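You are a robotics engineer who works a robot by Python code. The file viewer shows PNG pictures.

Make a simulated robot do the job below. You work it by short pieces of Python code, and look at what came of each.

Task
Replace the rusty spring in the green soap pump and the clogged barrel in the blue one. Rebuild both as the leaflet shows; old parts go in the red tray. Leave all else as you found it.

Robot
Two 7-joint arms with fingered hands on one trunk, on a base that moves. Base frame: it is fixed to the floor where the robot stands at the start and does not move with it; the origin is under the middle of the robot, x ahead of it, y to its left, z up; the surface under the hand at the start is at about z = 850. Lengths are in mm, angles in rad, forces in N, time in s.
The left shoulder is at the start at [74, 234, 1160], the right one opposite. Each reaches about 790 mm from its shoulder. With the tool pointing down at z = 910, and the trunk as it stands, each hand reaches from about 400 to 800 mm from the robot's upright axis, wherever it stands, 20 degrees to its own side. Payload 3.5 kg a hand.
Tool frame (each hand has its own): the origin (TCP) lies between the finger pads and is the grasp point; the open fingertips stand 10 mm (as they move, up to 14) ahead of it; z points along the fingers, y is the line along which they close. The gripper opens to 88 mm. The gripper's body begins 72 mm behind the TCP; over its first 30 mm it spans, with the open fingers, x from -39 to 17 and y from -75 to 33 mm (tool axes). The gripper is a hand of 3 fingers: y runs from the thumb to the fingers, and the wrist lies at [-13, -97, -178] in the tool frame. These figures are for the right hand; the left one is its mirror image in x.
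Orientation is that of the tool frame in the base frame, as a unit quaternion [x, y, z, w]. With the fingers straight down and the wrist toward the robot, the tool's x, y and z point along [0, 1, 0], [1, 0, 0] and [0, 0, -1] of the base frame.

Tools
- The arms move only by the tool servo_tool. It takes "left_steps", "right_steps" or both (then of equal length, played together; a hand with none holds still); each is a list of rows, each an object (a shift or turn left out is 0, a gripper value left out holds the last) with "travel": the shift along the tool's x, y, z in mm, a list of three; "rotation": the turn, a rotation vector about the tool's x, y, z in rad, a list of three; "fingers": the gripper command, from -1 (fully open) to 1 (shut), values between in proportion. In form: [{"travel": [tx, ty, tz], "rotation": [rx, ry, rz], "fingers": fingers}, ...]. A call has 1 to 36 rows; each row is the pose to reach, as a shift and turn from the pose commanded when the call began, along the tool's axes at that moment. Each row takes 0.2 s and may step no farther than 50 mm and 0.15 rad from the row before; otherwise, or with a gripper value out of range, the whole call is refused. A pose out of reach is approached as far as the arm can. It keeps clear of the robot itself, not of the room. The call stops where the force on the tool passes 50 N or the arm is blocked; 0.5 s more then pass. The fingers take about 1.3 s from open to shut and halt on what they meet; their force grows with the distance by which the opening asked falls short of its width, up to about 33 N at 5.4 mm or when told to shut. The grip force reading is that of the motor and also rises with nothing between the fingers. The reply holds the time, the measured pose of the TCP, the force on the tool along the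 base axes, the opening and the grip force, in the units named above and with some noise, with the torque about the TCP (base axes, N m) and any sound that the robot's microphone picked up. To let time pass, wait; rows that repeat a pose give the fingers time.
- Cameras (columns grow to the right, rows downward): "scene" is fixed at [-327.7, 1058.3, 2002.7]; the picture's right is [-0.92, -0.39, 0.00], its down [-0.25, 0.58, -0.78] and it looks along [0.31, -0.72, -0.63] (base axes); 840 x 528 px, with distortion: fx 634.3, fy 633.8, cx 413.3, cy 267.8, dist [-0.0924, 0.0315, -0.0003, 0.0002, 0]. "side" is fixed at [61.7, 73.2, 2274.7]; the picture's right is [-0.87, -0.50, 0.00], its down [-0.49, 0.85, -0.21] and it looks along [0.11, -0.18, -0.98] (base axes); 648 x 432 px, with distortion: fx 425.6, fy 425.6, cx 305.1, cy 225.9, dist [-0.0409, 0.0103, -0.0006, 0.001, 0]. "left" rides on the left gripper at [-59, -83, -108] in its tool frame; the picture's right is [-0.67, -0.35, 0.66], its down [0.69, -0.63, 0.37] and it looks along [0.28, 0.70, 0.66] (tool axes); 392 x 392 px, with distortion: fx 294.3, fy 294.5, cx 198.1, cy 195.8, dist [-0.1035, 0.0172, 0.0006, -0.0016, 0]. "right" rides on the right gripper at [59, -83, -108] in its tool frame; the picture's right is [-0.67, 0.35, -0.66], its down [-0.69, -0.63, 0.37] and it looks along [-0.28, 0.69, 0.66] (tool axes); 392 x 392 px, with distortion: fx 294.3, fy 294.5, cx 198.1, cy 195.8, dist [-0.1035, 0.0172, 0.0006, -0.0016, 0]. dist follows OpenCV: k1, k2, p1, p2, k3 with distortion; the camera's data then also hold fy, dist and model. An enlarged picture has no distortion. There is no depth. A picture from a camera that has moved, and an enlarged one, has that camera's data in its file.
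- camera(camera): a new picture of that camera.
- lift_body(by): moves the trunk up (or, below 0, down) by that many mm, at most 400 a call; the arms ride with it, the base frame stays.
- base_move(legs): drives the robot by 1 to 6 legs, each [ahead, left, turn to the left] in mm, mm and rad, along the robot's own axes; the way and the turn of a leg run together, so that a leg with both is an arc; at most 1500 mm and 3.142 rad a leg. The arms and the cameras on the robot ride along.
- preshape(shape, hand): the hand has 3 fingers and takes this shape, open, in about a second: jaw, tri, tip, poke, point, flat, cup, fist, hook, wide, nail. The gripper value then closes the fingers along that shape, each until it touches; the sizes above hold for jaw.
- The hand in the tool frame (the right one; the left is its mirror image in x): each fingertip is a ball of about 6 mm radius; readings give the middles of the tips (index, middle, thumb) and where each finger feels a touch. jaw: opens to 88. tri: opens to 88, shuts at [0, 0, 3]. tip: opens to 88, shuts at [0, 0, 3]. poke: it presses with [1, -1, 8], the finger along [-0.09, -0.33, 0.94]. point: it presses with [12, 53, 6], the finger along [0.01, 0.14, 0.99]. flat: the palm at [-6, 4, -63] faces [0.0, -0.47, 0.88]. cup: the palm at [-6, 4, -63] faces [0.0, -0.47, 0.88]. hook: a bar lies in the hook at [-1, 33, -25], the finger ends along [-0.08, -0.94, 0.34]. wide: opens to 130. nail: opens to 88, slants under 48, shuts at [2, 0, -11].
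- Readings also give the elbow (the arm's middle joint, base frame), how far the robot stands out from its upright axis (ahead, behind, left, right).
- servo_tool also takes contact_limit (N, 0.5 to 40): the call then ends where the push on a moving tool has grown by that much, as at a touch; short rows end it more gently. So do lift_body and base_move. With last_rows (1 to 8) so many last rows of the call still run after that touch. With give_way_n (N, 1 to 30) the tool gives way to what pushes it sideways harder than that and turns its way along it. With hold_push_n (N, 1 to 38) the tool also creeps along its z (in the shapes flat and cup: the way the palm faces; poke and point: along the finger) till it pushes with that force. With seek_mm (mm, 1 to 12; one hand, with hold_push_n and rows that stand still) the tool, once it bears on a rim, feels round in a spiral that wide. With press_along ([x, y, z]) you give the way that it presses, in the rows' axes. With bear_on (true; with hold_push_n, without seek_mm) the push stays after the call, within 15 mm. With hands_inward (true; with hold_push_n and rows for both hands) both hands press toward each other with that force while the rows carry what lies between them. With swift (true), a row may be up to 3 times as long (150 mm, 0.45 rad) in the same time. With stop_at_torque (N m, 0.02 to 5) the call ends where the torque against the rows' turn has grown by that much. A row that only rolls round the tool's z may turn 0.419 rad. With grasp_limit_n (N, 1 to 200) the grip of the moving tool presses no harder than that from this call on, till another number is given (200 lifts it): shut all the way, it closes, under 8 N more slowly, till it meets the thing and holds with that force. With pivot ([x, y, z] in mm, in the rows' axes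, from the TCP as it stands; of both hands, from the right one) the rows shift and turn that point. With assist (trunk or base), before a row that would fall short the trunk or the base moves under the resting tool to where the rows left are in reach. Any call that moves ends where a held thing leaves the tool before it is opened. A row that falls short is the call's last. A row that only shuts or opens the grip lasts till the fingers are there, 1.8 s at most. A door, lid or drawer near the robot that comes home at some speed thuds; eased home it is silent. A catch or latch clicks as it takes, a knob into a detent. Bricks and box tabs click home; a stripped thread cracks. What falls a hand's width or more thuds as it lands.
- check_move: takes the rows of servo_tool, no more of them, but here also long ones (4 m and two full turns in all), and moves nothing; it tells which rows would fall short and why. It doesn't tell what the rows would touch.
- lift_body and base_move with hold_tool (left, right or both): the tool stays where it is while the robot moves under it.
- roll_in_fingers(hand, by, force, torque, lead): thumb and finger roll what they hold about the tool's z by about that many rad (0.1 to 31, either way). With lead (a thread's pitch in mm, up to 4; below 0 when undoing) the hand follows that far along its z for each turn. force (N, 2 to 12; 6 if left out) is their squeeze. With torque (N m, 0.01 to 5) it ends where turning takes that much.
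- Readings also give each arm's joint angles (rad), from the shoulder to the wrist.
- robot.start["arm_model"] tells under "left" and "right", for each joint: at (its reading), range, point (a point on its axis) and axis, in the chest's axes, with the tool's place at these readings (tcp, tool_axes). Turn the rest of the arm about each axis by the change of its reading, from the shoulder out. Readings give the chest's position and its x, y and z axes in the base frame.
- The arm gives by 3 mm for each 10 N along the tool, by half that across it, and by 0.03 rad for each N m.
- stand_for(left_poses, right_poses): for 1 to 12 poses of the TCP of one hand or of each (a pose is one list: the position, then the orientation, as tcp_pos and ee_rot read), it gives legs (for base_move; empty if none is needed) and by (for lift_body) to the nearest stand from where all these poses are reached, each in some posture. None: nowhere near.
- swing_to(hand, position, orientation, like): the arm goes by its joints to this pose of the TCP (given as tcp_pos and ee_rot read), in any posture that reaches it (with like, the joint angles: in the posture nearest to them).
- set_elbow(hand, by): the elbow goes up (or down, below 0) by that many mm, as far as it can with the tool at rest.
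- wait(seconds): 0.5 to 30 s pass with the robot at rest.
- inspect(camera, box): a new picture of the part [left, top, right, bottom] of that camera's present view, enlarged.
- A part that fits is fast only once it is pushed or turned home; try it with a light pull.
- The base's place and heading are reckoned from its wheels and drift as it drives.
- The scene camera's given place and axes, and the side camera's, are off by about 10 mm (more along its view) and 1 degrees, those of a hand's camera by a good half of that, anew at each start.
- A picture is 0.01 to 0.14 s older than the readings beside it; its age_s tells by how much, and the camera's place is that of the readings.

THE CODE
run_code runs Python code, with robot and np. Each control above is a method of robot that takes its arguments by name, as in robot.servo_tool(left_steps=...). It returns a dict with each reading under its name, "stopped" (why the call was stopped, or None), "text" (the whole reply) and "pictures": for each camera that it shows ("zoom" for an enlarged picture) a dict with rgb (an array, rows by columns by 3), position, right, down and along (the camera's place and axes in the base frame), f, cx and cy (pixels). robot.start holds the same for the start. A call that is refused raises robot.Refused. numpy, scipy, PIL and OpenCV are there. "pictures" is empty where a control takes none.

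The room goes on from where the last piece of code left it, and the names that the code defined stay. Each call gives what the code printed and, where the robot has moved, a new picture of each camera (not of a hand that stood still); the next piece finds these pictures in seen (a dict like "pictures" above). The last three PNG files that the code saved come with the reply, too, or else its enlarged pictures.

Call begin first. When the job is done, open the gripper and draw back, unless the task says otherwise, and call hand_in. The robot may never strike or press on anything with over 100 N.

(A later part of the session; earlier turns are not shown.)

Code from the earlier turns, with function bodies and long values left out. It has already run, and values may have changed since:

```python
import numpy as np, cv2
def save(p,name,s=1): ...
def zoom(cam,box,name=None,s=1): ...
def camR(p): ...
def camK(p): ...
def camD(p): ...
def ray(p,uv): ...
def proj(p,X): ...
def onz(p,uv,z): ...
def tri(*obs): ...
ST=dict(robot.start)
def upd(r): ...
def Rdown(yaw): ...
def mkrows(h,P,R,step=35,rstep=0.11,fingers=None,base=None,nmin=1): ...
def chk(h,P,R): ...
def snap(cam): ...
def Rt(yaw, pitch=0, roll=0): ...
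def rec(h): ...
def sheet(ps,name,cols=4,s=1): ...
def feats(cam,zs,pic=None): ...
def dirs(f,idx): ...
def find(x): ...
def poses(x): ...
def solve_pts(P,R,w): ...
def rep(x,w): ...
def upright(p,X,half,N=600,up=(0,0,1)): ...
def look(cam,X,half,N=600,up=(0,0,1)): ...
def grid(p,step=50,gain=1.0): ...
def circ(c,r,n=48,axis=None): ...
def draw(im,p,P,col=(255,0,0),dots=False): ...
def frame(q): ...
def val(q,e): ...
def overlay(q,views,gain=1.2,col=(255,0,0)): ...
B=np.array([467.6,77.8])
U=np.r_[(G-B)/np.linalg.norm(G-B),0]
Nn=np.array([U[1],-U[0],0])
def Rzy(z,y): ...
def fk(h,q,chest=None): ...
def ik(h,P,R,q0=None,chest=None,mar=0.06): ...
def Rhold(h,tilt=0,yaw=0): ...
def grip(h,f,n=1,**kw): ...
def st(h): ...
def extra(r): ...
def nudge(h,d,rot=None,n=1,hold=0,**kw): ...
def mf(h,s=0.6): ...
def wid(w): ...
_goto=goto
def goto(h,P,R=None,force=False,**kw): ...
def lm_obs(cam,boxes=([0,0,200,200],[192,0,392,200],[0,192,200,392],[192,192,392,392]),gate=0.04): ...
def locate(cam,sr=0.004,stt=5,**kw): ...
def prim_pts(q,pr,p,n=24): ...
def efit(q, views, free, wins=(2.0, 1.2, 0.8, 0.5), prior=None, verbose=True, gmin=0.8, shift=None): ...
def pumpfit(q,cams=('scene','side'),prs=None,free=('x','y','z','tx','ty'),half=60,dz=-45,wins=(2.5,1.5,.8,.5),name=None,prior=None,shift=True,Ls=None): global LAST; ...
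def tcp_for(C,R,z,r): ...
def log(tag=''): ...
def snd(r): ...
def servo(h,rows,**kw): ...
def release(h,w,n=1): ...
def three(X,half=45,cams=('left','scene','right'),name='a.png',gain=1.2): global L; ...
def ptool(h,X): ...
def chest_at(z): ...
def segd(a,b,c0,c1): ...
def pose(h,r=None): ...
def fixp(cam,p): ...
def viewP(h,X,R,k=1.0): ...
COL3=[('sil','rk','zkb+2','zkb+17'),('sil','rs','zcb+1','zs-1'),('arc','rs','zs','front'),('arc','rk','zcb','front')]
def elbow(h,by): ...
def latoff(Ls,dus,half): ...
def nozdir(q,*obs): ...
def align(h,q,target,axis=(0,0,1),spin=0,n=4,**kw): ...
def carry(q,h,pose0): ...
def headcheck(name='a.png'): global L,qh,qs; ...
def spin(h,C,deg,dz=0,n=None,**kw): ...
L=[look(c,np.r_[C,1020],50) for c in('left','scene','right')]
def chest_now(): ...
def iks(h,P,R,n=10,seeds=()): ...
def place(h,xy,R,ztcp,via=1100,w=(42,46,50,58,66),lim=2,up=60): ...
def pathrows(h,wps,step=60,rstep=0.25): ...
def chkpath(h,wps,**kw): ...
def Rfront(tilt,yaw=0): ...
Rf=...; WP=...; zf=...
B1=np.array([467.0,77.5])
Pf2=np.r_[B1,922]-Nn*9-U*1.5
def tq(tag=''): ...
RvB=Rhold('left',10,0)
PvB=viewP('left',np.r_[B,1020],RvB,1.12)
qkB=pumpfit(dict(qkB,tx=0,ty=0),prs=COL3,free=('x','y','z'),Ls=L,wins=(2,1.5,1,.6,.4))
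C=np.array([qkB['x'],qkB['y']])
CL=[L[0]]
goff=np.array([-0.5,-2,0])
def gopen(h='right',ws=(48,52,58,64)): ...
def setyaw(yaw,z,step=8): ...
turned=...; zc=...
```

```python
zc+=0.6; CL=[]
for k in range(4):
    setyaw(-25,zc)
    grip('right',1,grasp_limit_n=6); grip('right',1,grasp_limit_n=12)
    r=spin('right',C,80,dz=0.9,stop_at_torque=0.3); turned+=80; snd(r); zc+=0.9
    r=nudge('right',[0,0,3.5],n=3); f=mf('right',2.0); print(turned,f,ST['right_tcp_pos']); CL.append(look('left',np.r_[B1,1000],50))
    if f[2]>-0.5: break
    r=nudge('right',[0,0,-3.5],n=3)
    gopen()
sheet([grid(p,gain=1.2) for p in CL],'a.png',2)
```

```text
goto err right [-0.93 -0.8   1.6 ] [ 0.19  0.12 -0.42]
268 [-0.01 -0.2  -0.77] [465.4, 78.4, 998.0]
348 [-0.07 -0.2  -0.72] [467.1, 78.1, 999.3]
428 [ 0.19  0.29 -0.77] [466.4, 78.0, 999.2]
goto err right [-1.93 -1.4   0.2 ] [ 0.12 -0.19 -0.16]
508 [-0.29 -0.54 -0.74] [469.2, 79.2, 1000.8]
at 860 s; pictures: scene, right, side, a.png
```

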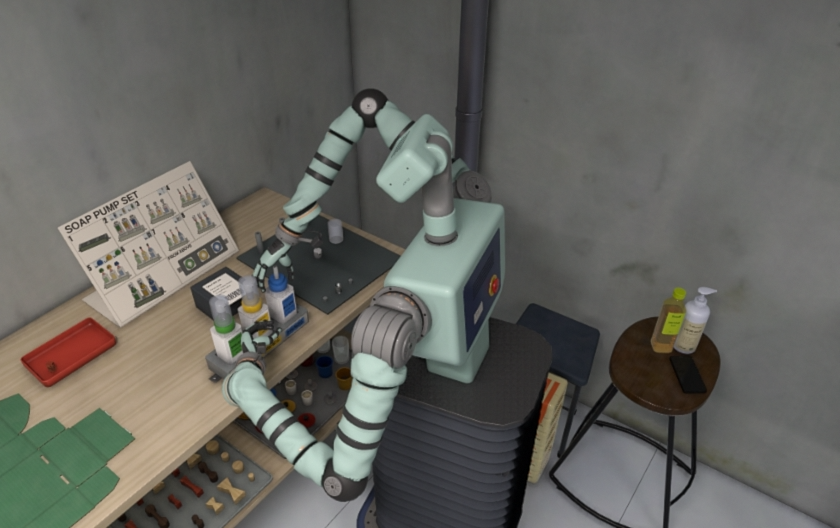

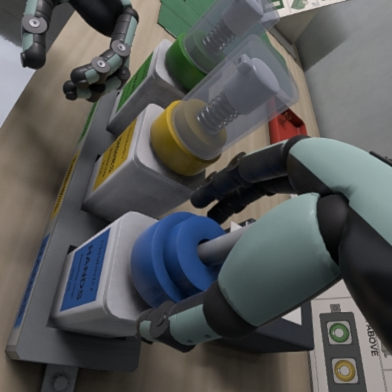

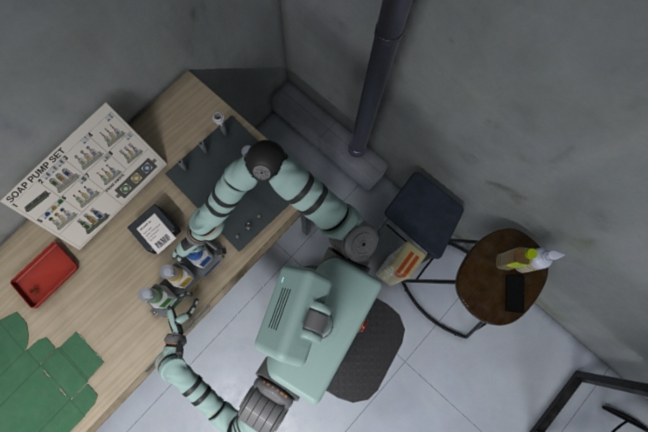

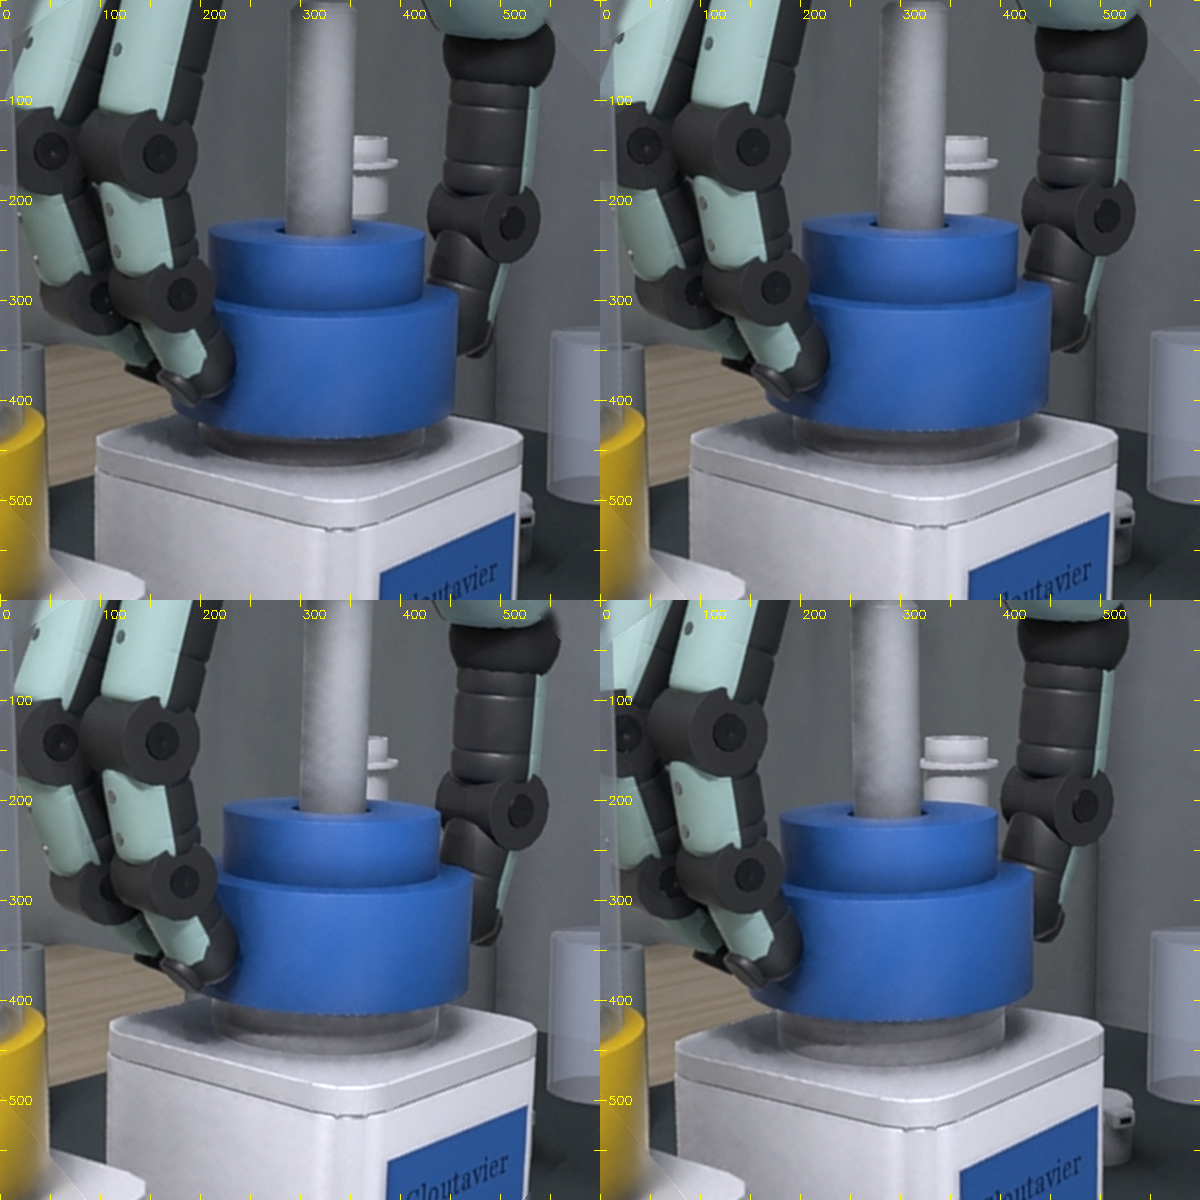

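```python
CL=[look('left',np.r_[B1,1000],50)]
for k in range(3):
    setyaw(-25,zc)
    grip('right',1,grasp_limit_n=6); grip('right',1,grasp_limit_n=12)
    r=spin('right',C,80,dz=0.9,stop_at_torque=0.3); turned+=80; zc+=0.8
    r=nudge('right',[0,0,3.5],n=3); f=mf('right',2.0); print(turned,f,ST['right_tcp_pos']); CL.append(look('left',np.r_[B1,1000],50))
    if f[2]>-0.45: break
    r=nudge('right',[0,0,-3.5],n=3)
    gopen()
sheet([grid(p,gain=1.2) for p in CL],'a.png',2)
```

```text
588 [ 0.21 -0.07 -0.83] [465.8, 78.2, 1002.2]
668 [-0.29  0.04 -0.86] [467.5, 81.7, 1002.8]
748 [-0.03  0.33 -0.87] [468.3, 79.3, 1002.5]
at 910 s; pictures: scene, side, a.png
```

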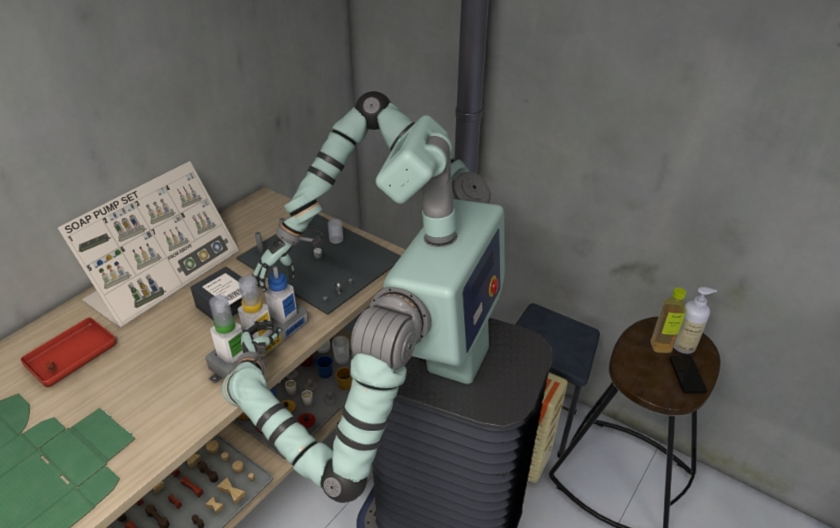

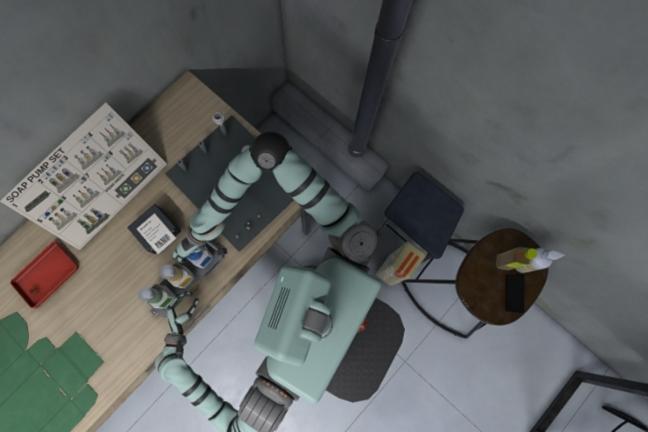

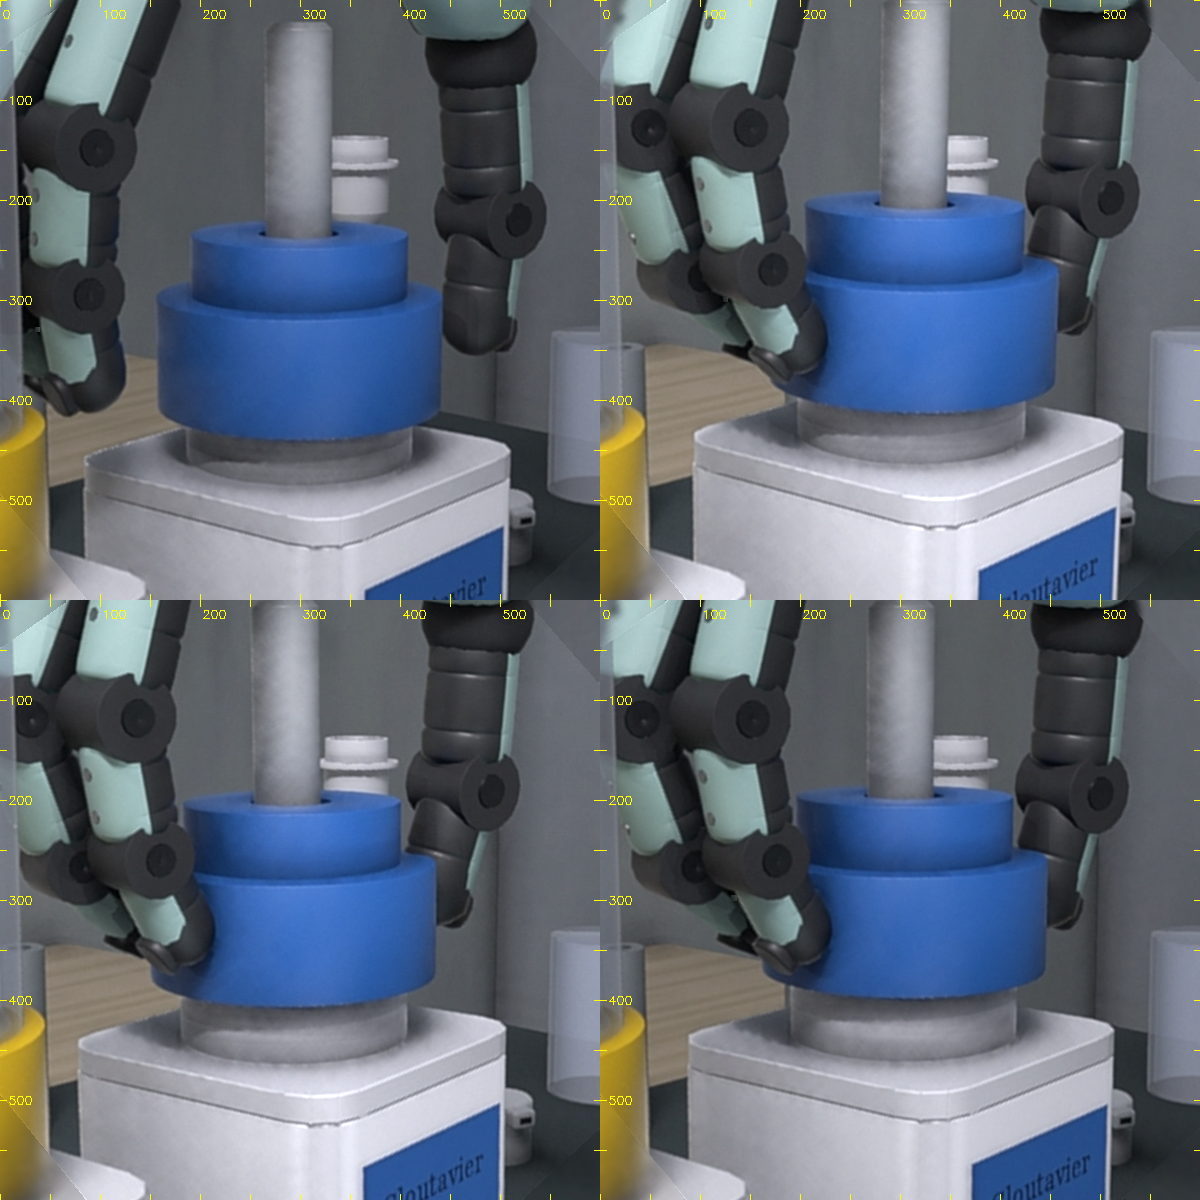

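```python
CL=[look('left',np.r_[B1,1000],50)]
for k in range(3):
    setyaw(-25,zc)
    grip('right',1,grasp_limit_n=6); grip('right',1,grasp_limit_n=12)
    r=spin('right',C,80,dz=0.9,stop_at_torque=0.3); turned+=80; zc+=0.8
    r=nudge('right',[0,0,3.5],n=3); f=mf('right',2.0); print(turned,f,ST['right_tcp_pos']); CL.append(look('left',np.r_[B1,1000],50))
    if f[2]>-0.45: break
    r=nudge('right',[0,0,-3.5],n=3)
    gopen()
sheet([grid(p,gain=1.2) for p in CL],'a.png',2)
```

```text
828 [ 0.16 -0.03 -0.6 ] [467.8, 78.3, 1003.0]
908 [-0.12 -0.17 -1.07] [467.4, 80.2, 1004.8]
goto err right [1.97 1.1  1.5 ] [ 0.32 -0.07  0.25]
988 [-0.08  0.16  0.09] [463.9, 82.1, 1006.7]
at 956 s; pictures: scene, right, side, a.png
```

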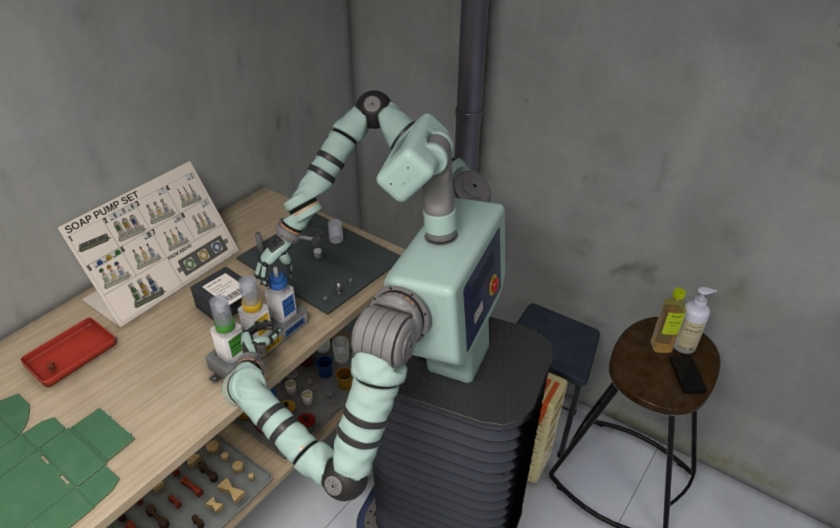

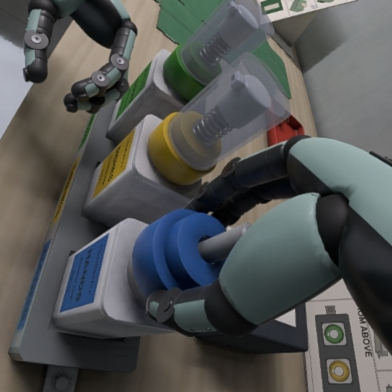

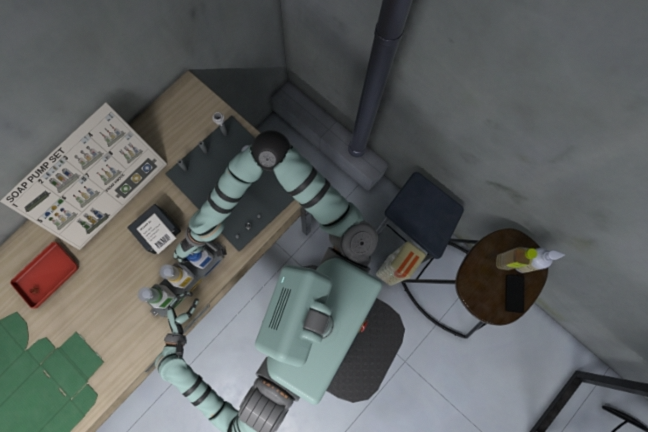

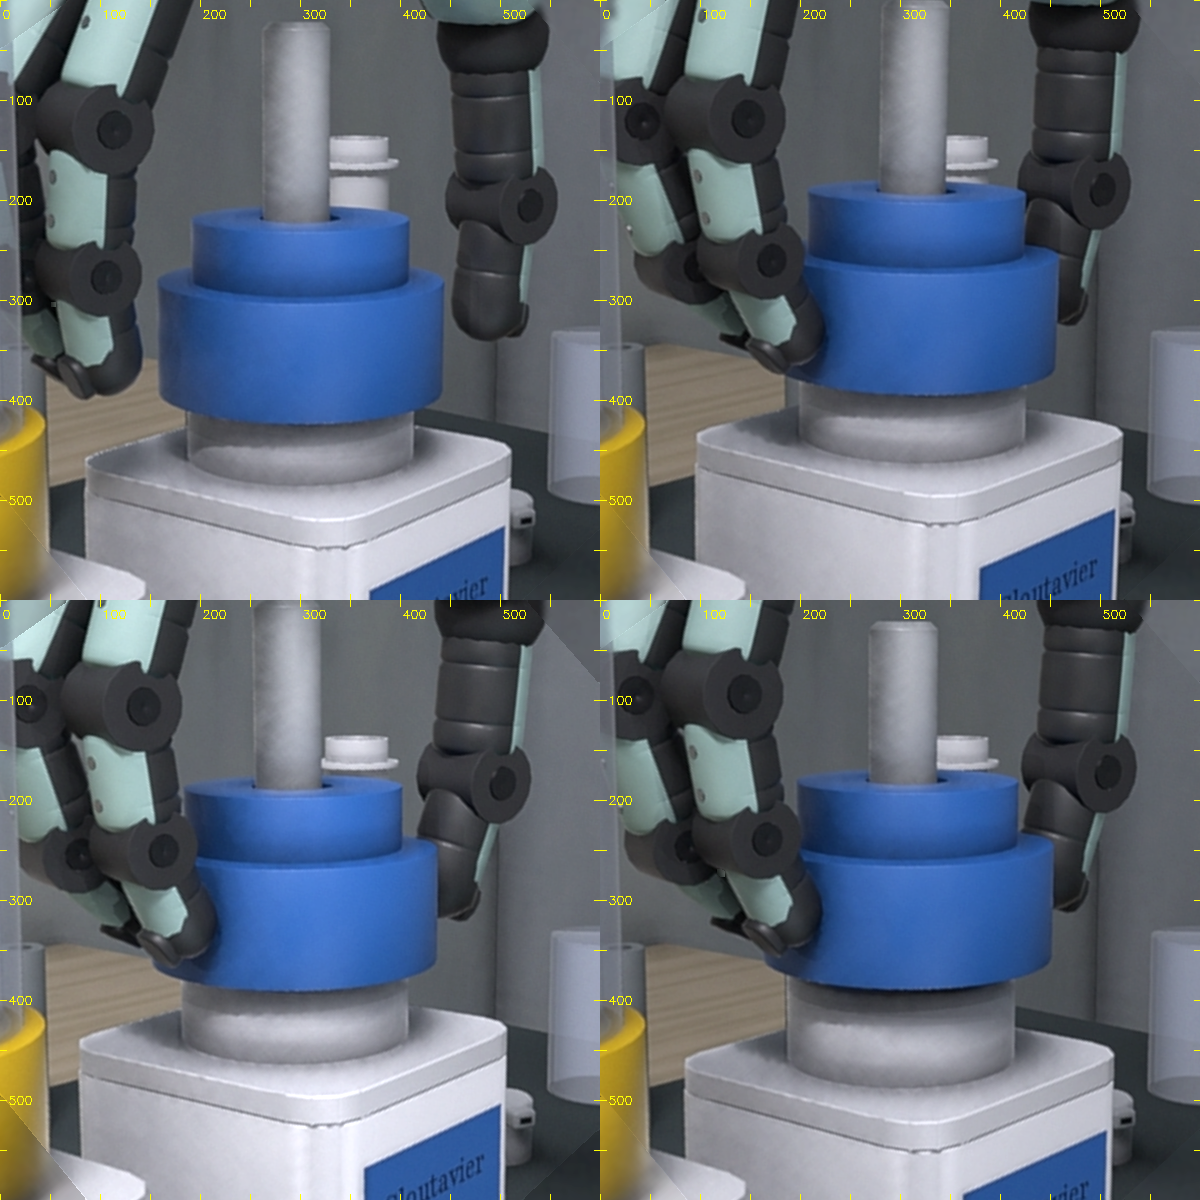

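```python
grip('right',1,grasp_limit_n=8)
pk=pose('right'); print(pk[0])
r=nudge('right',[1.3,-1.0,25],n=10,contact_limit=1.5); log(); CL=[look('left',np.r_[B1,1020],55)]
if not r['stopped']:
    r=nudge('right',[0,0,50],n=14,contact_limit=1.5); log()
three(np.r_[B1,1025],half=65,cams=('left','scene','right'))
sheet([grid(p,gain=1.2) for p in CL],'b.png',1); st('right')
```

```text
[ 465.    82.5 1006.7]
 R [ 465.7   80.9 1031.2] [-0.34  0.26 -0.14] 38.8 | L [404.9 195.7 967.8] [-0.14  0.11  0.1 ] 14.4
 R [ 466.5   79.7 1080.9] [-0.18 -0.04 -0.16] 38.8 | L [404.9 195.6 967.8] [-0.03  0.48 -0.11] 14.4
right p [ 466.5   79.7 1080.9] F [0.0, 0.1, 0.1] T [-0.03, -0.01, 0.02] w 38.8 gf 8.4 tips [[7.5, 23.9, 2.7], [-8.2, 24.1, 2.6], [1.4, -28.8, 1.5]]
at 963 s; pictures: scene, right, side, a.png, b.png
```

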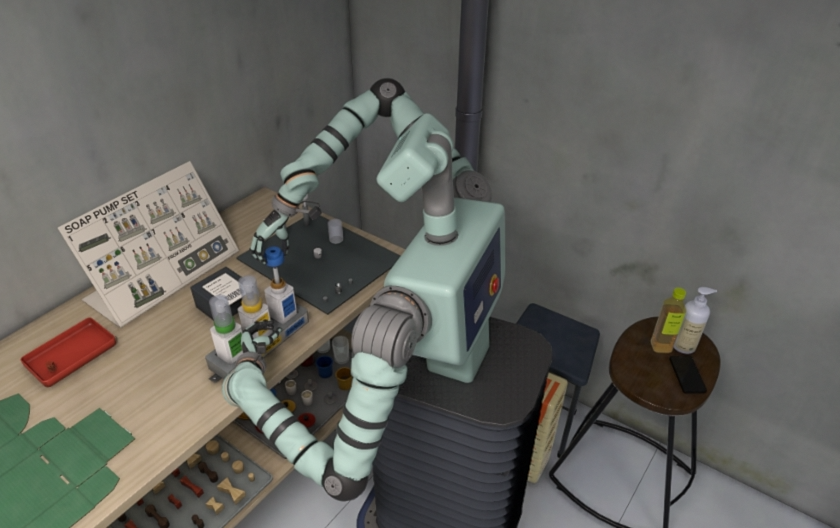

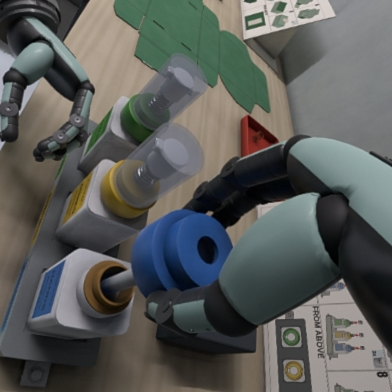

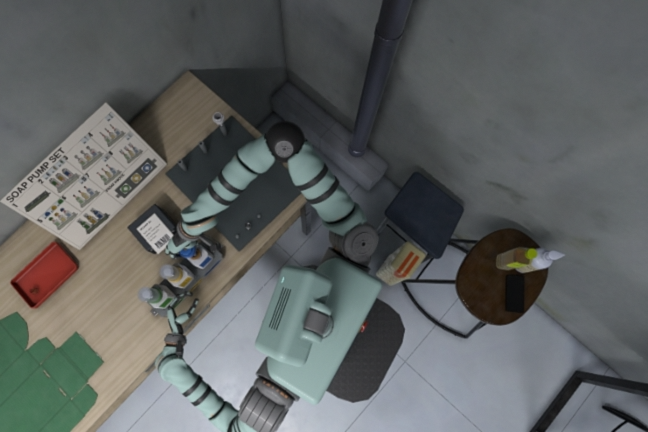

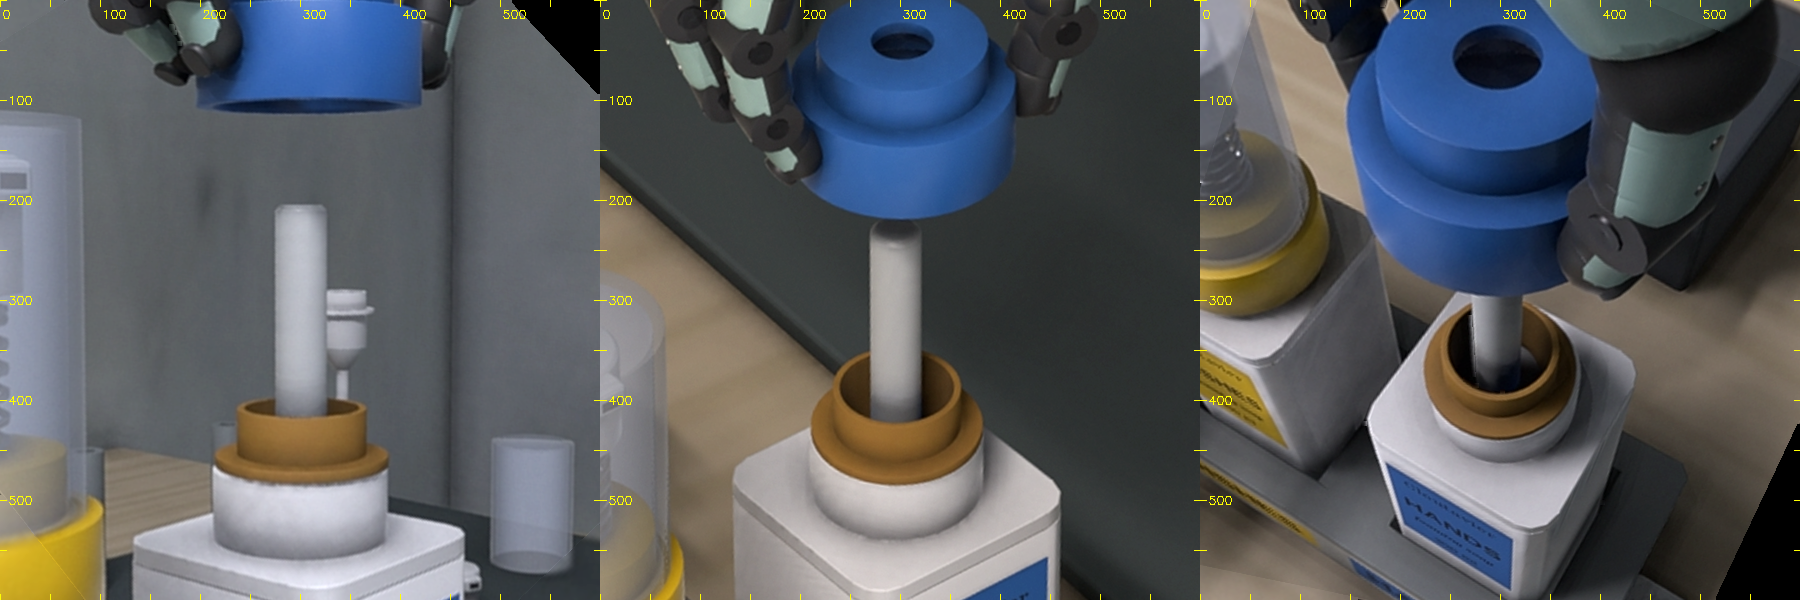

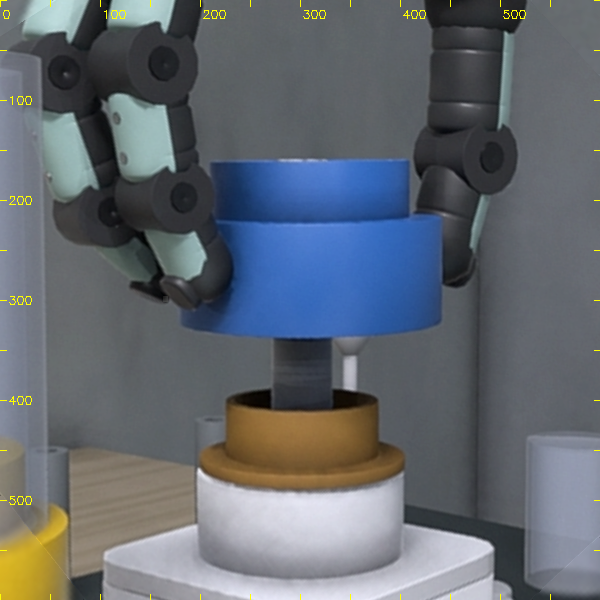

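```python
import inspect as _i
print(pose('right'),pose('left'))
p1=robot.camera(camera='scene'); p2=robot.camera(camera='right'); p3=robot.camera(camera='side')
from PIL import Image
Image.fromarray(p1['pictures']['scene']['rgb']).save('a.png')
Image.fromarray(p2['pictures']['right']['rgb']).save('b.png')
Image.fromarray(p3['pictures']['side']['rgb']).save('c.png')
```

```text
(array([ 467.5,   80.1, 1080.9]), Rotation.from_matrix(array([[-0.82,  0.57, -0.  ],
                            [ 0.57,  0.82, -0.  ],
                            [ 0.  , -0.  , -1.  ]]))) (array([405.9, 196. , 967.8]), Rotation.from_matrix(array([[ 0.04,  0.98, -0.22],
                            [ 0.17, -0.22, -0.96],
                            [-0.98,  0.  , -0.17]])))
at 963 s; pictures: a.png, b.png, c.png
```

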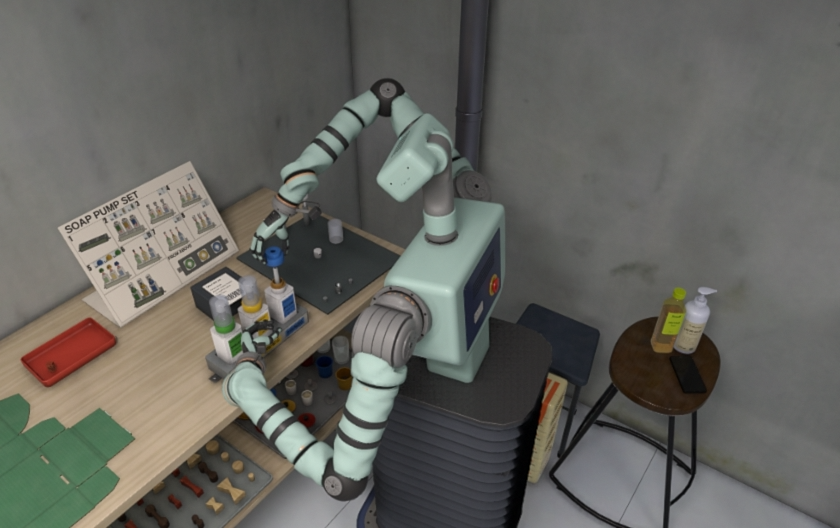

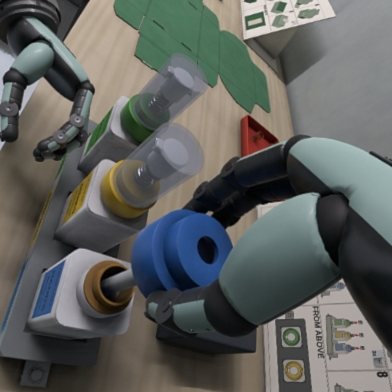

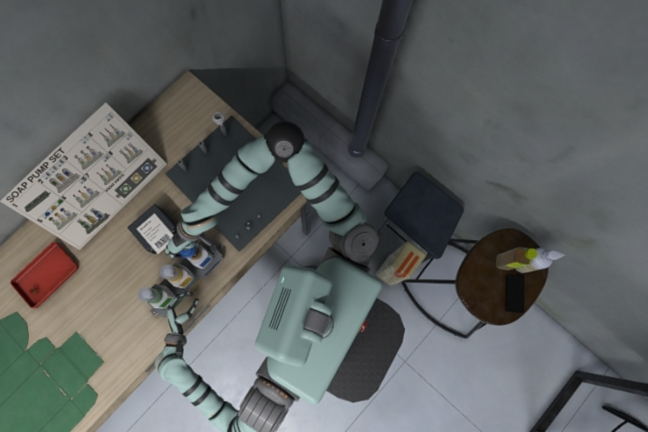

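```python
def topview(p,x0,x1,y0,y1,z,s=1.5):
    xs=np.arange(x1,x0,-1/s); ys=np.arange(y1,y0,-1/s)
    X,Y=np.meshgrid(xs,ys,indexing='ij'); P=np.c_[X.ravel(),Y.ravel(),np.full(X.size,z)]
    uv=proj(p,P).reshape(*X.shape,2).astype(np.float32)
    im=cv2.remap(p['rgb'],uv[...,0],uv[...,1],cv2.INTER_CUBIC)
    im=np.clip(im.astype(float)*1.4,0,255).astype(np.uint8).copy()
    for x in range(int(np.ceil(x0/50)*50),int(x1),50):
        r=int((x1-x)*s); cv2.line(im,(0,r),(im.shape[1],r),(255,255,0),1) if x%100==0 else None; cv2.putText(im,str(x),(2,r-2),0,0.4,(255,255,0),1)
    for y in range(int(np.ceil(y0/50)*50),int(y1),50):
        c=int((y1-y)*s); cv2.line(im,(c,0),(c,im.shape[0]),(255,255,0),1) if y%100==0 else None; cv2.putText(im,str(y),(c+2,12),0,0.4,(255,255,0),1)
    return im
ps=fixp('scene',snap('scene')); pd=fixp('side',snap('side'))
sheet([topview(ps,320,800,-450,150,858,1.3),topview(pd,320,800,-450,150,858,1.3)],'a.png',2)
for xy in [(600,-160),(600,-100),(510,-110),(590,-60)]:
  for yaw in (0,15,30):
    print(xy,yaw,chk('right',np.r_[xy,873],Rt(yaw)).split('\n')[0][:150])
```

```text
(600, -160) 0 every row is in reach
(600, -160) 15 every row is in reach
(600, -160) 30 every row is in reach
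(600, -100) 0 every row is in reach
(600, -100) 15 every row is in reach
(600, -100) 30 every row is in reach
(510, -110) 0 every row is in reach
(510, -110) 15 every row is in reach
(510, -110) 30 every row is in reach
(590, -60) 0 every row is in reach
(590, -60) 15 every row is in reach
(590, -60) 30 every row is in reach
at 963 s; pictures: scene, side, a.png
```

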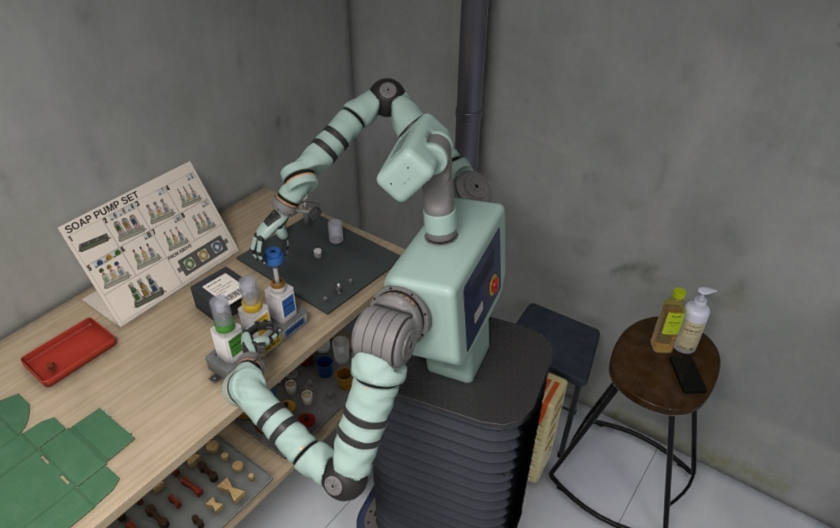

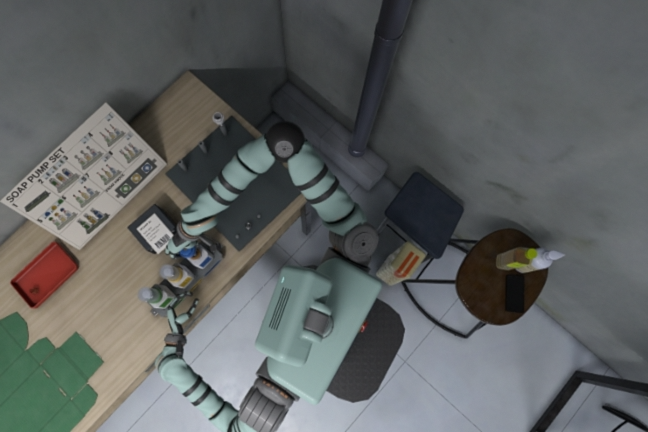

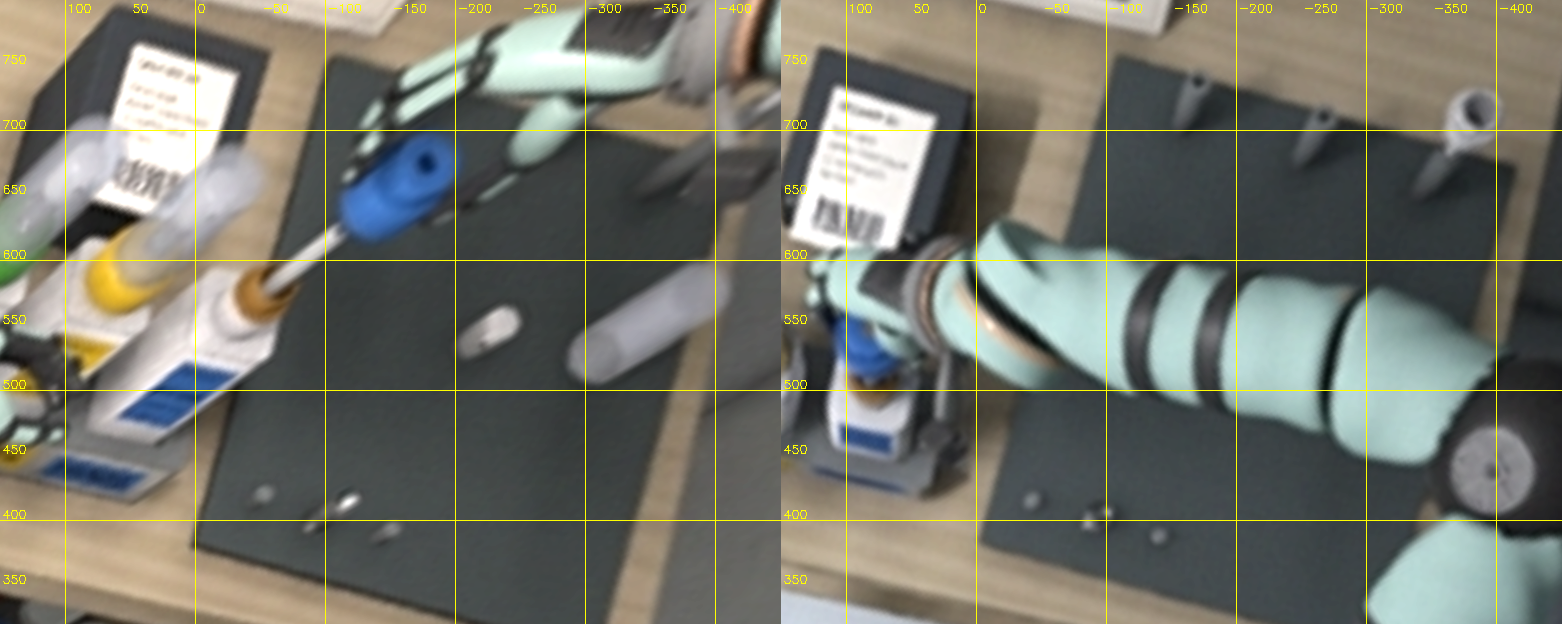

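```python
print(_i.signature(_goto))
goto('right',[467.5,80,1110],Rt(55))
goto('right',[540,-50,1110],Rt(20))
col_put=place('right',(600,-130),Rt(20),873,via=1050,w=(42,46,50,58,66),up=70)
print(col_put[0])
three([600,-130,875],50,cams=('scene','side','right'))
```

```text
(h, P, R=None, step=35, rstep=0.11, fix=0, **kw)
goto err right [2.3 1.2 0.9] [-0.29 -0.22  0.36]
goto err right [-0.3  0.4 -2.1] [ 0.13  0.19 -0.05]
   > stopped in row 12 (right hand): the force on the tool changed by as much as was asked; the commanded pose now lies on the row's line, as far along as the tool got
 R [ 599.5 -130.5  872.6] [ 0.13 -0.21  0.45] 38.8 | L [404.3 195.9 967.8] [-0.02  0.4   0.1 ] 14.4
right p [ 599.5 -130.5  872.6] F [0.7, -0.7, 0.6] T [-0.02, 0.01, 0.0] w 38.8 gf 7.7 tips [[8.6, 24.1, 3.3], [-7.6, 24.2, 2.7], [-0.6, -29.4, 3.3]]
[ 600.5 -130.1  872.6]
at 980 s; pictures: scene, right, side, a.png
```

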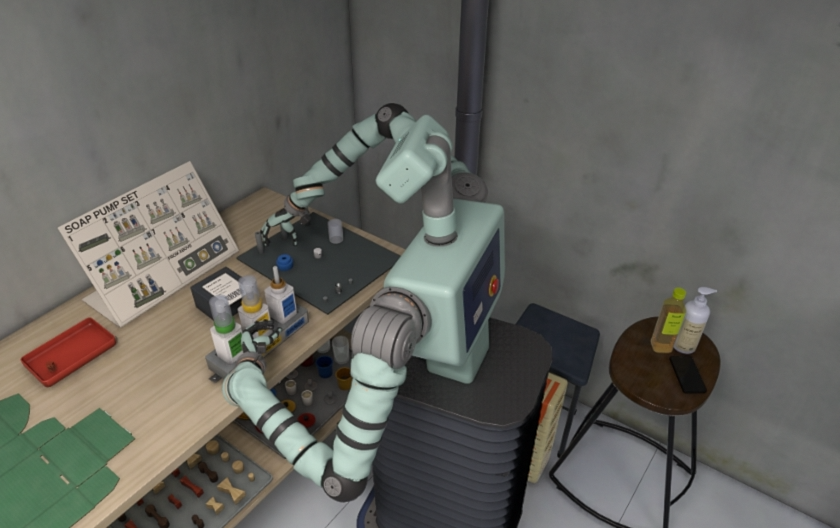

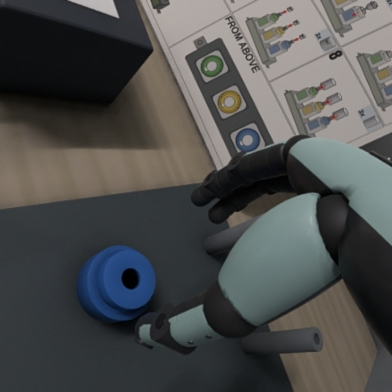

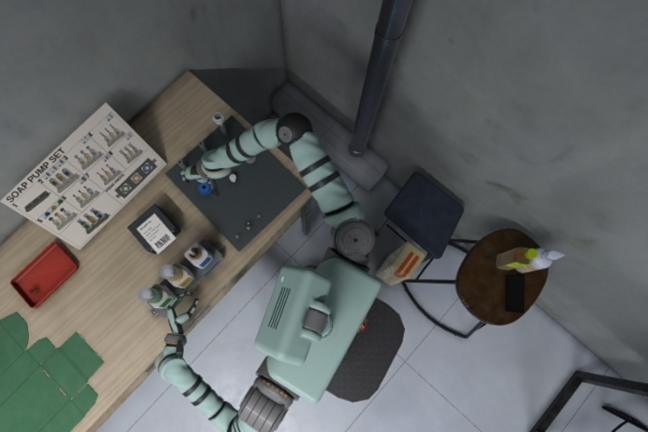

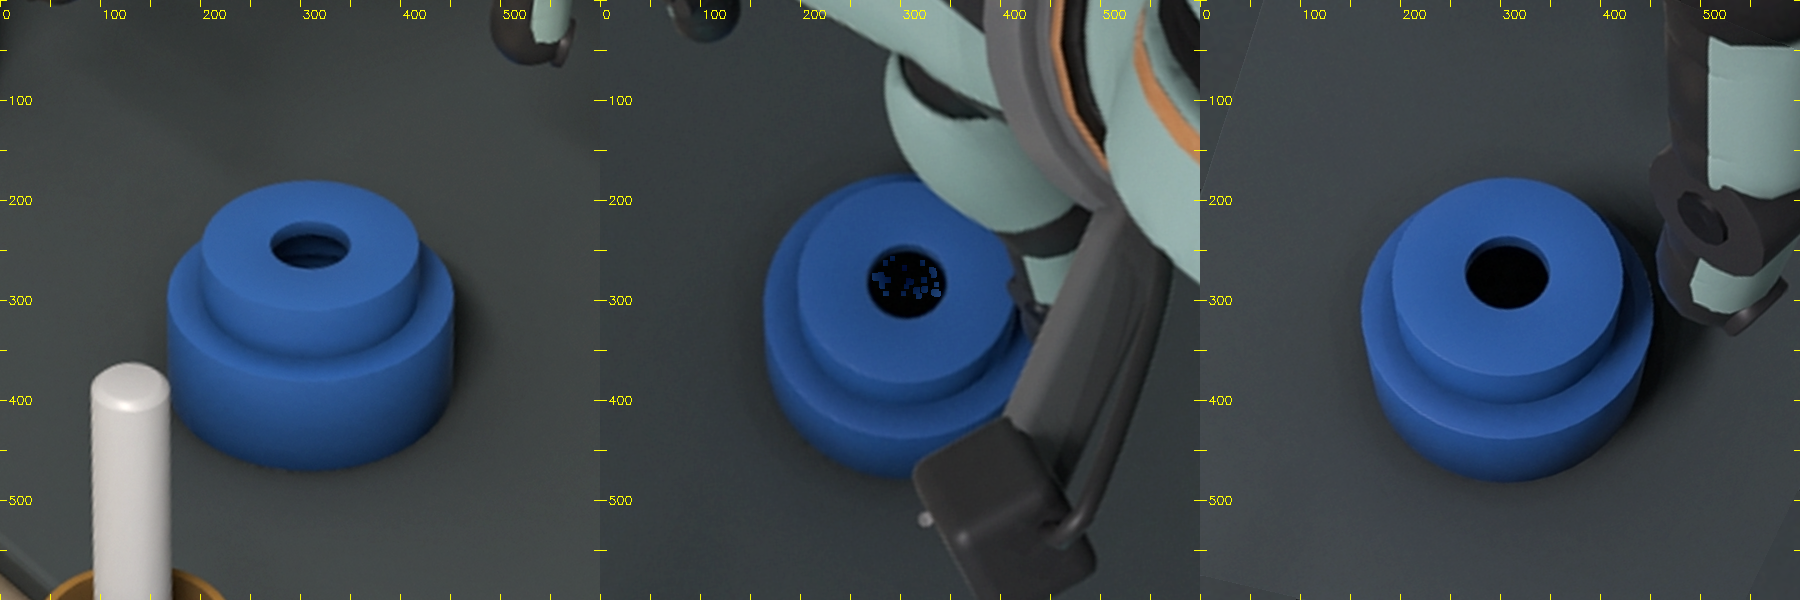

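```python
goto('right',[590,-110,1100],Rt(20))
grip('right',wid(36),grasp_limit_n=4)
goto('right',np.r_[C,1100]+[0,0,0],Rt(30))
goto('right',np.r_[C,1062],Rt(30),fix=1)
st('right'); print(goff)
three(np.r_[C,1030],45)
```

```text
goto err right [-3.2 -1.2  0.5] [-0.38 -0.15 -0.21]
goto err right [-2.01 -0.29  0.9 ] [ 0.1  -0.06 -0.  ]
right p [ 466.2   77.8 1062.1] F [-0.9, -0.9, 0.4] T [0.0, 0.02, 0.02] w 36.0 gf 0.1 tips [[7.2, 23.7, 2.9], [-7.9, 24.4, 2.4], [0.2, -24.7, 2.9]]
[-0.5 -2.   0. ]
at 986 s; pictures: scene, right, side, a.png
```

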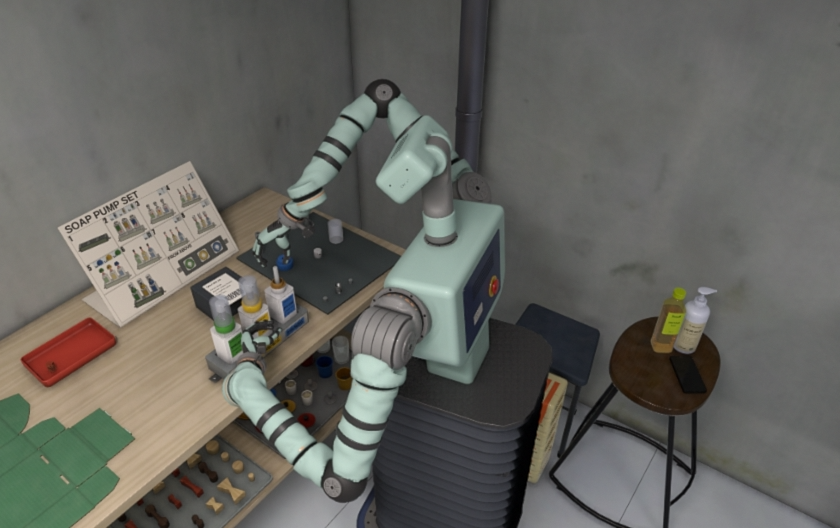

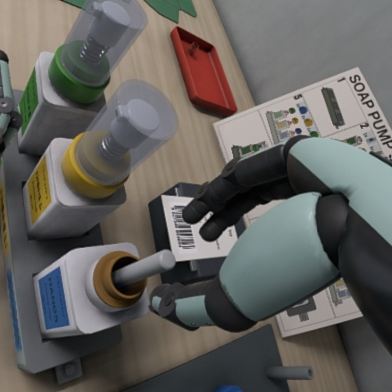

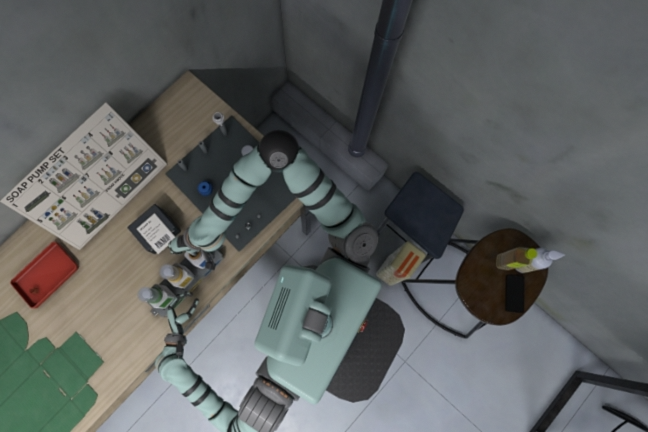

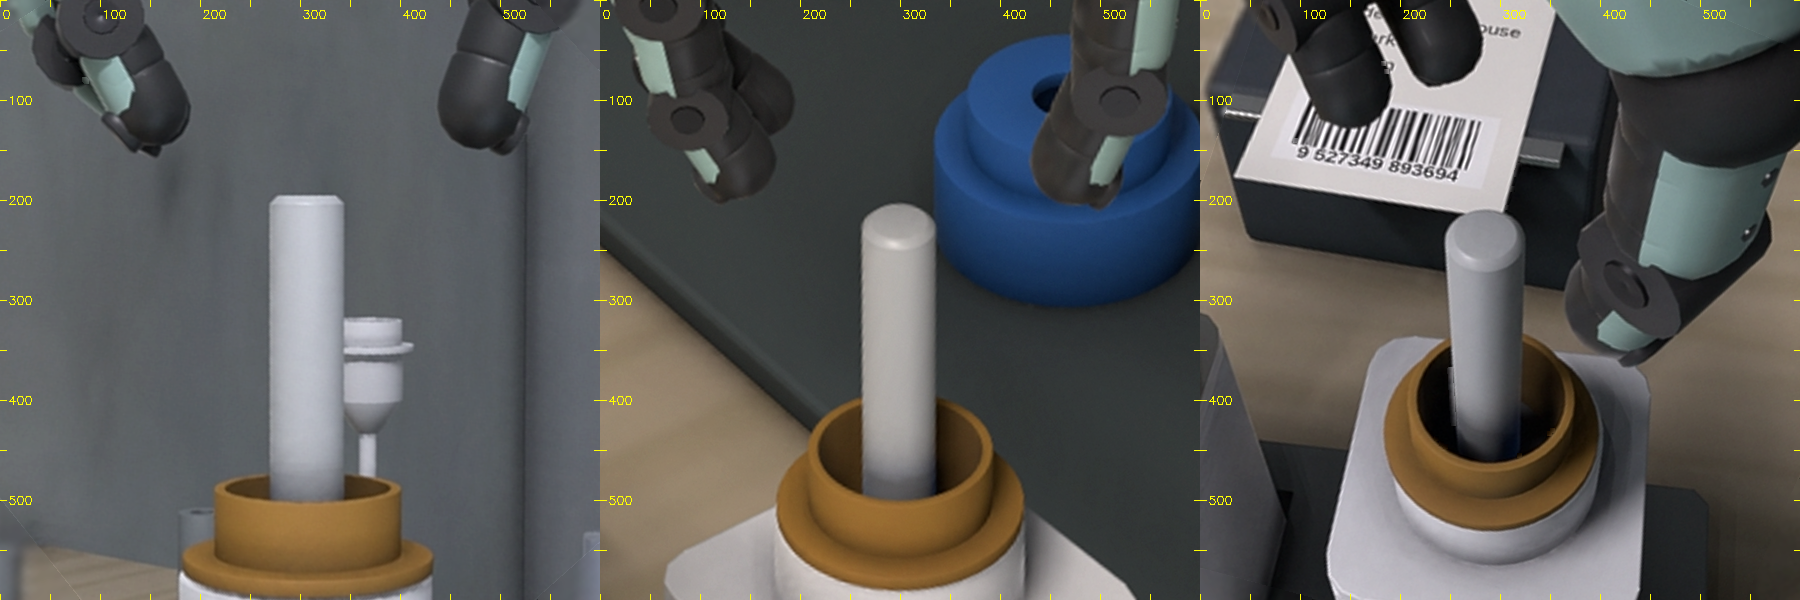

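```python
o=latoff(L,[7,-1,-14],45)
Cs=np.r_[C,0][:2]+o[:2]
goto('right',np.r_[Cs,1035]-Rt(30).apply([-0.5,-1,0]),Rt(30),fix=1,contact_limit=3)
servo('right',[{'fingers':wid(x)} for x in (30,24,20)])
st('right')
three(np.r_[C,1030],45)
```

```text
offset [-2.12  2.39] res [-0.25  0.29 -0.07]
right p [ 464.8   81.2 1034.4] F [0.7, -0.5, 1.2] T [-0.01, -0.01, -0.03] w 20.1 gf 0.1 tips [[7.1, 16.1, 3.6], [-6.8, 16.8, 3.4], [0.4, -14.1, 2.3]]
at 990 s; pictures: scene, right, side, a.png
```

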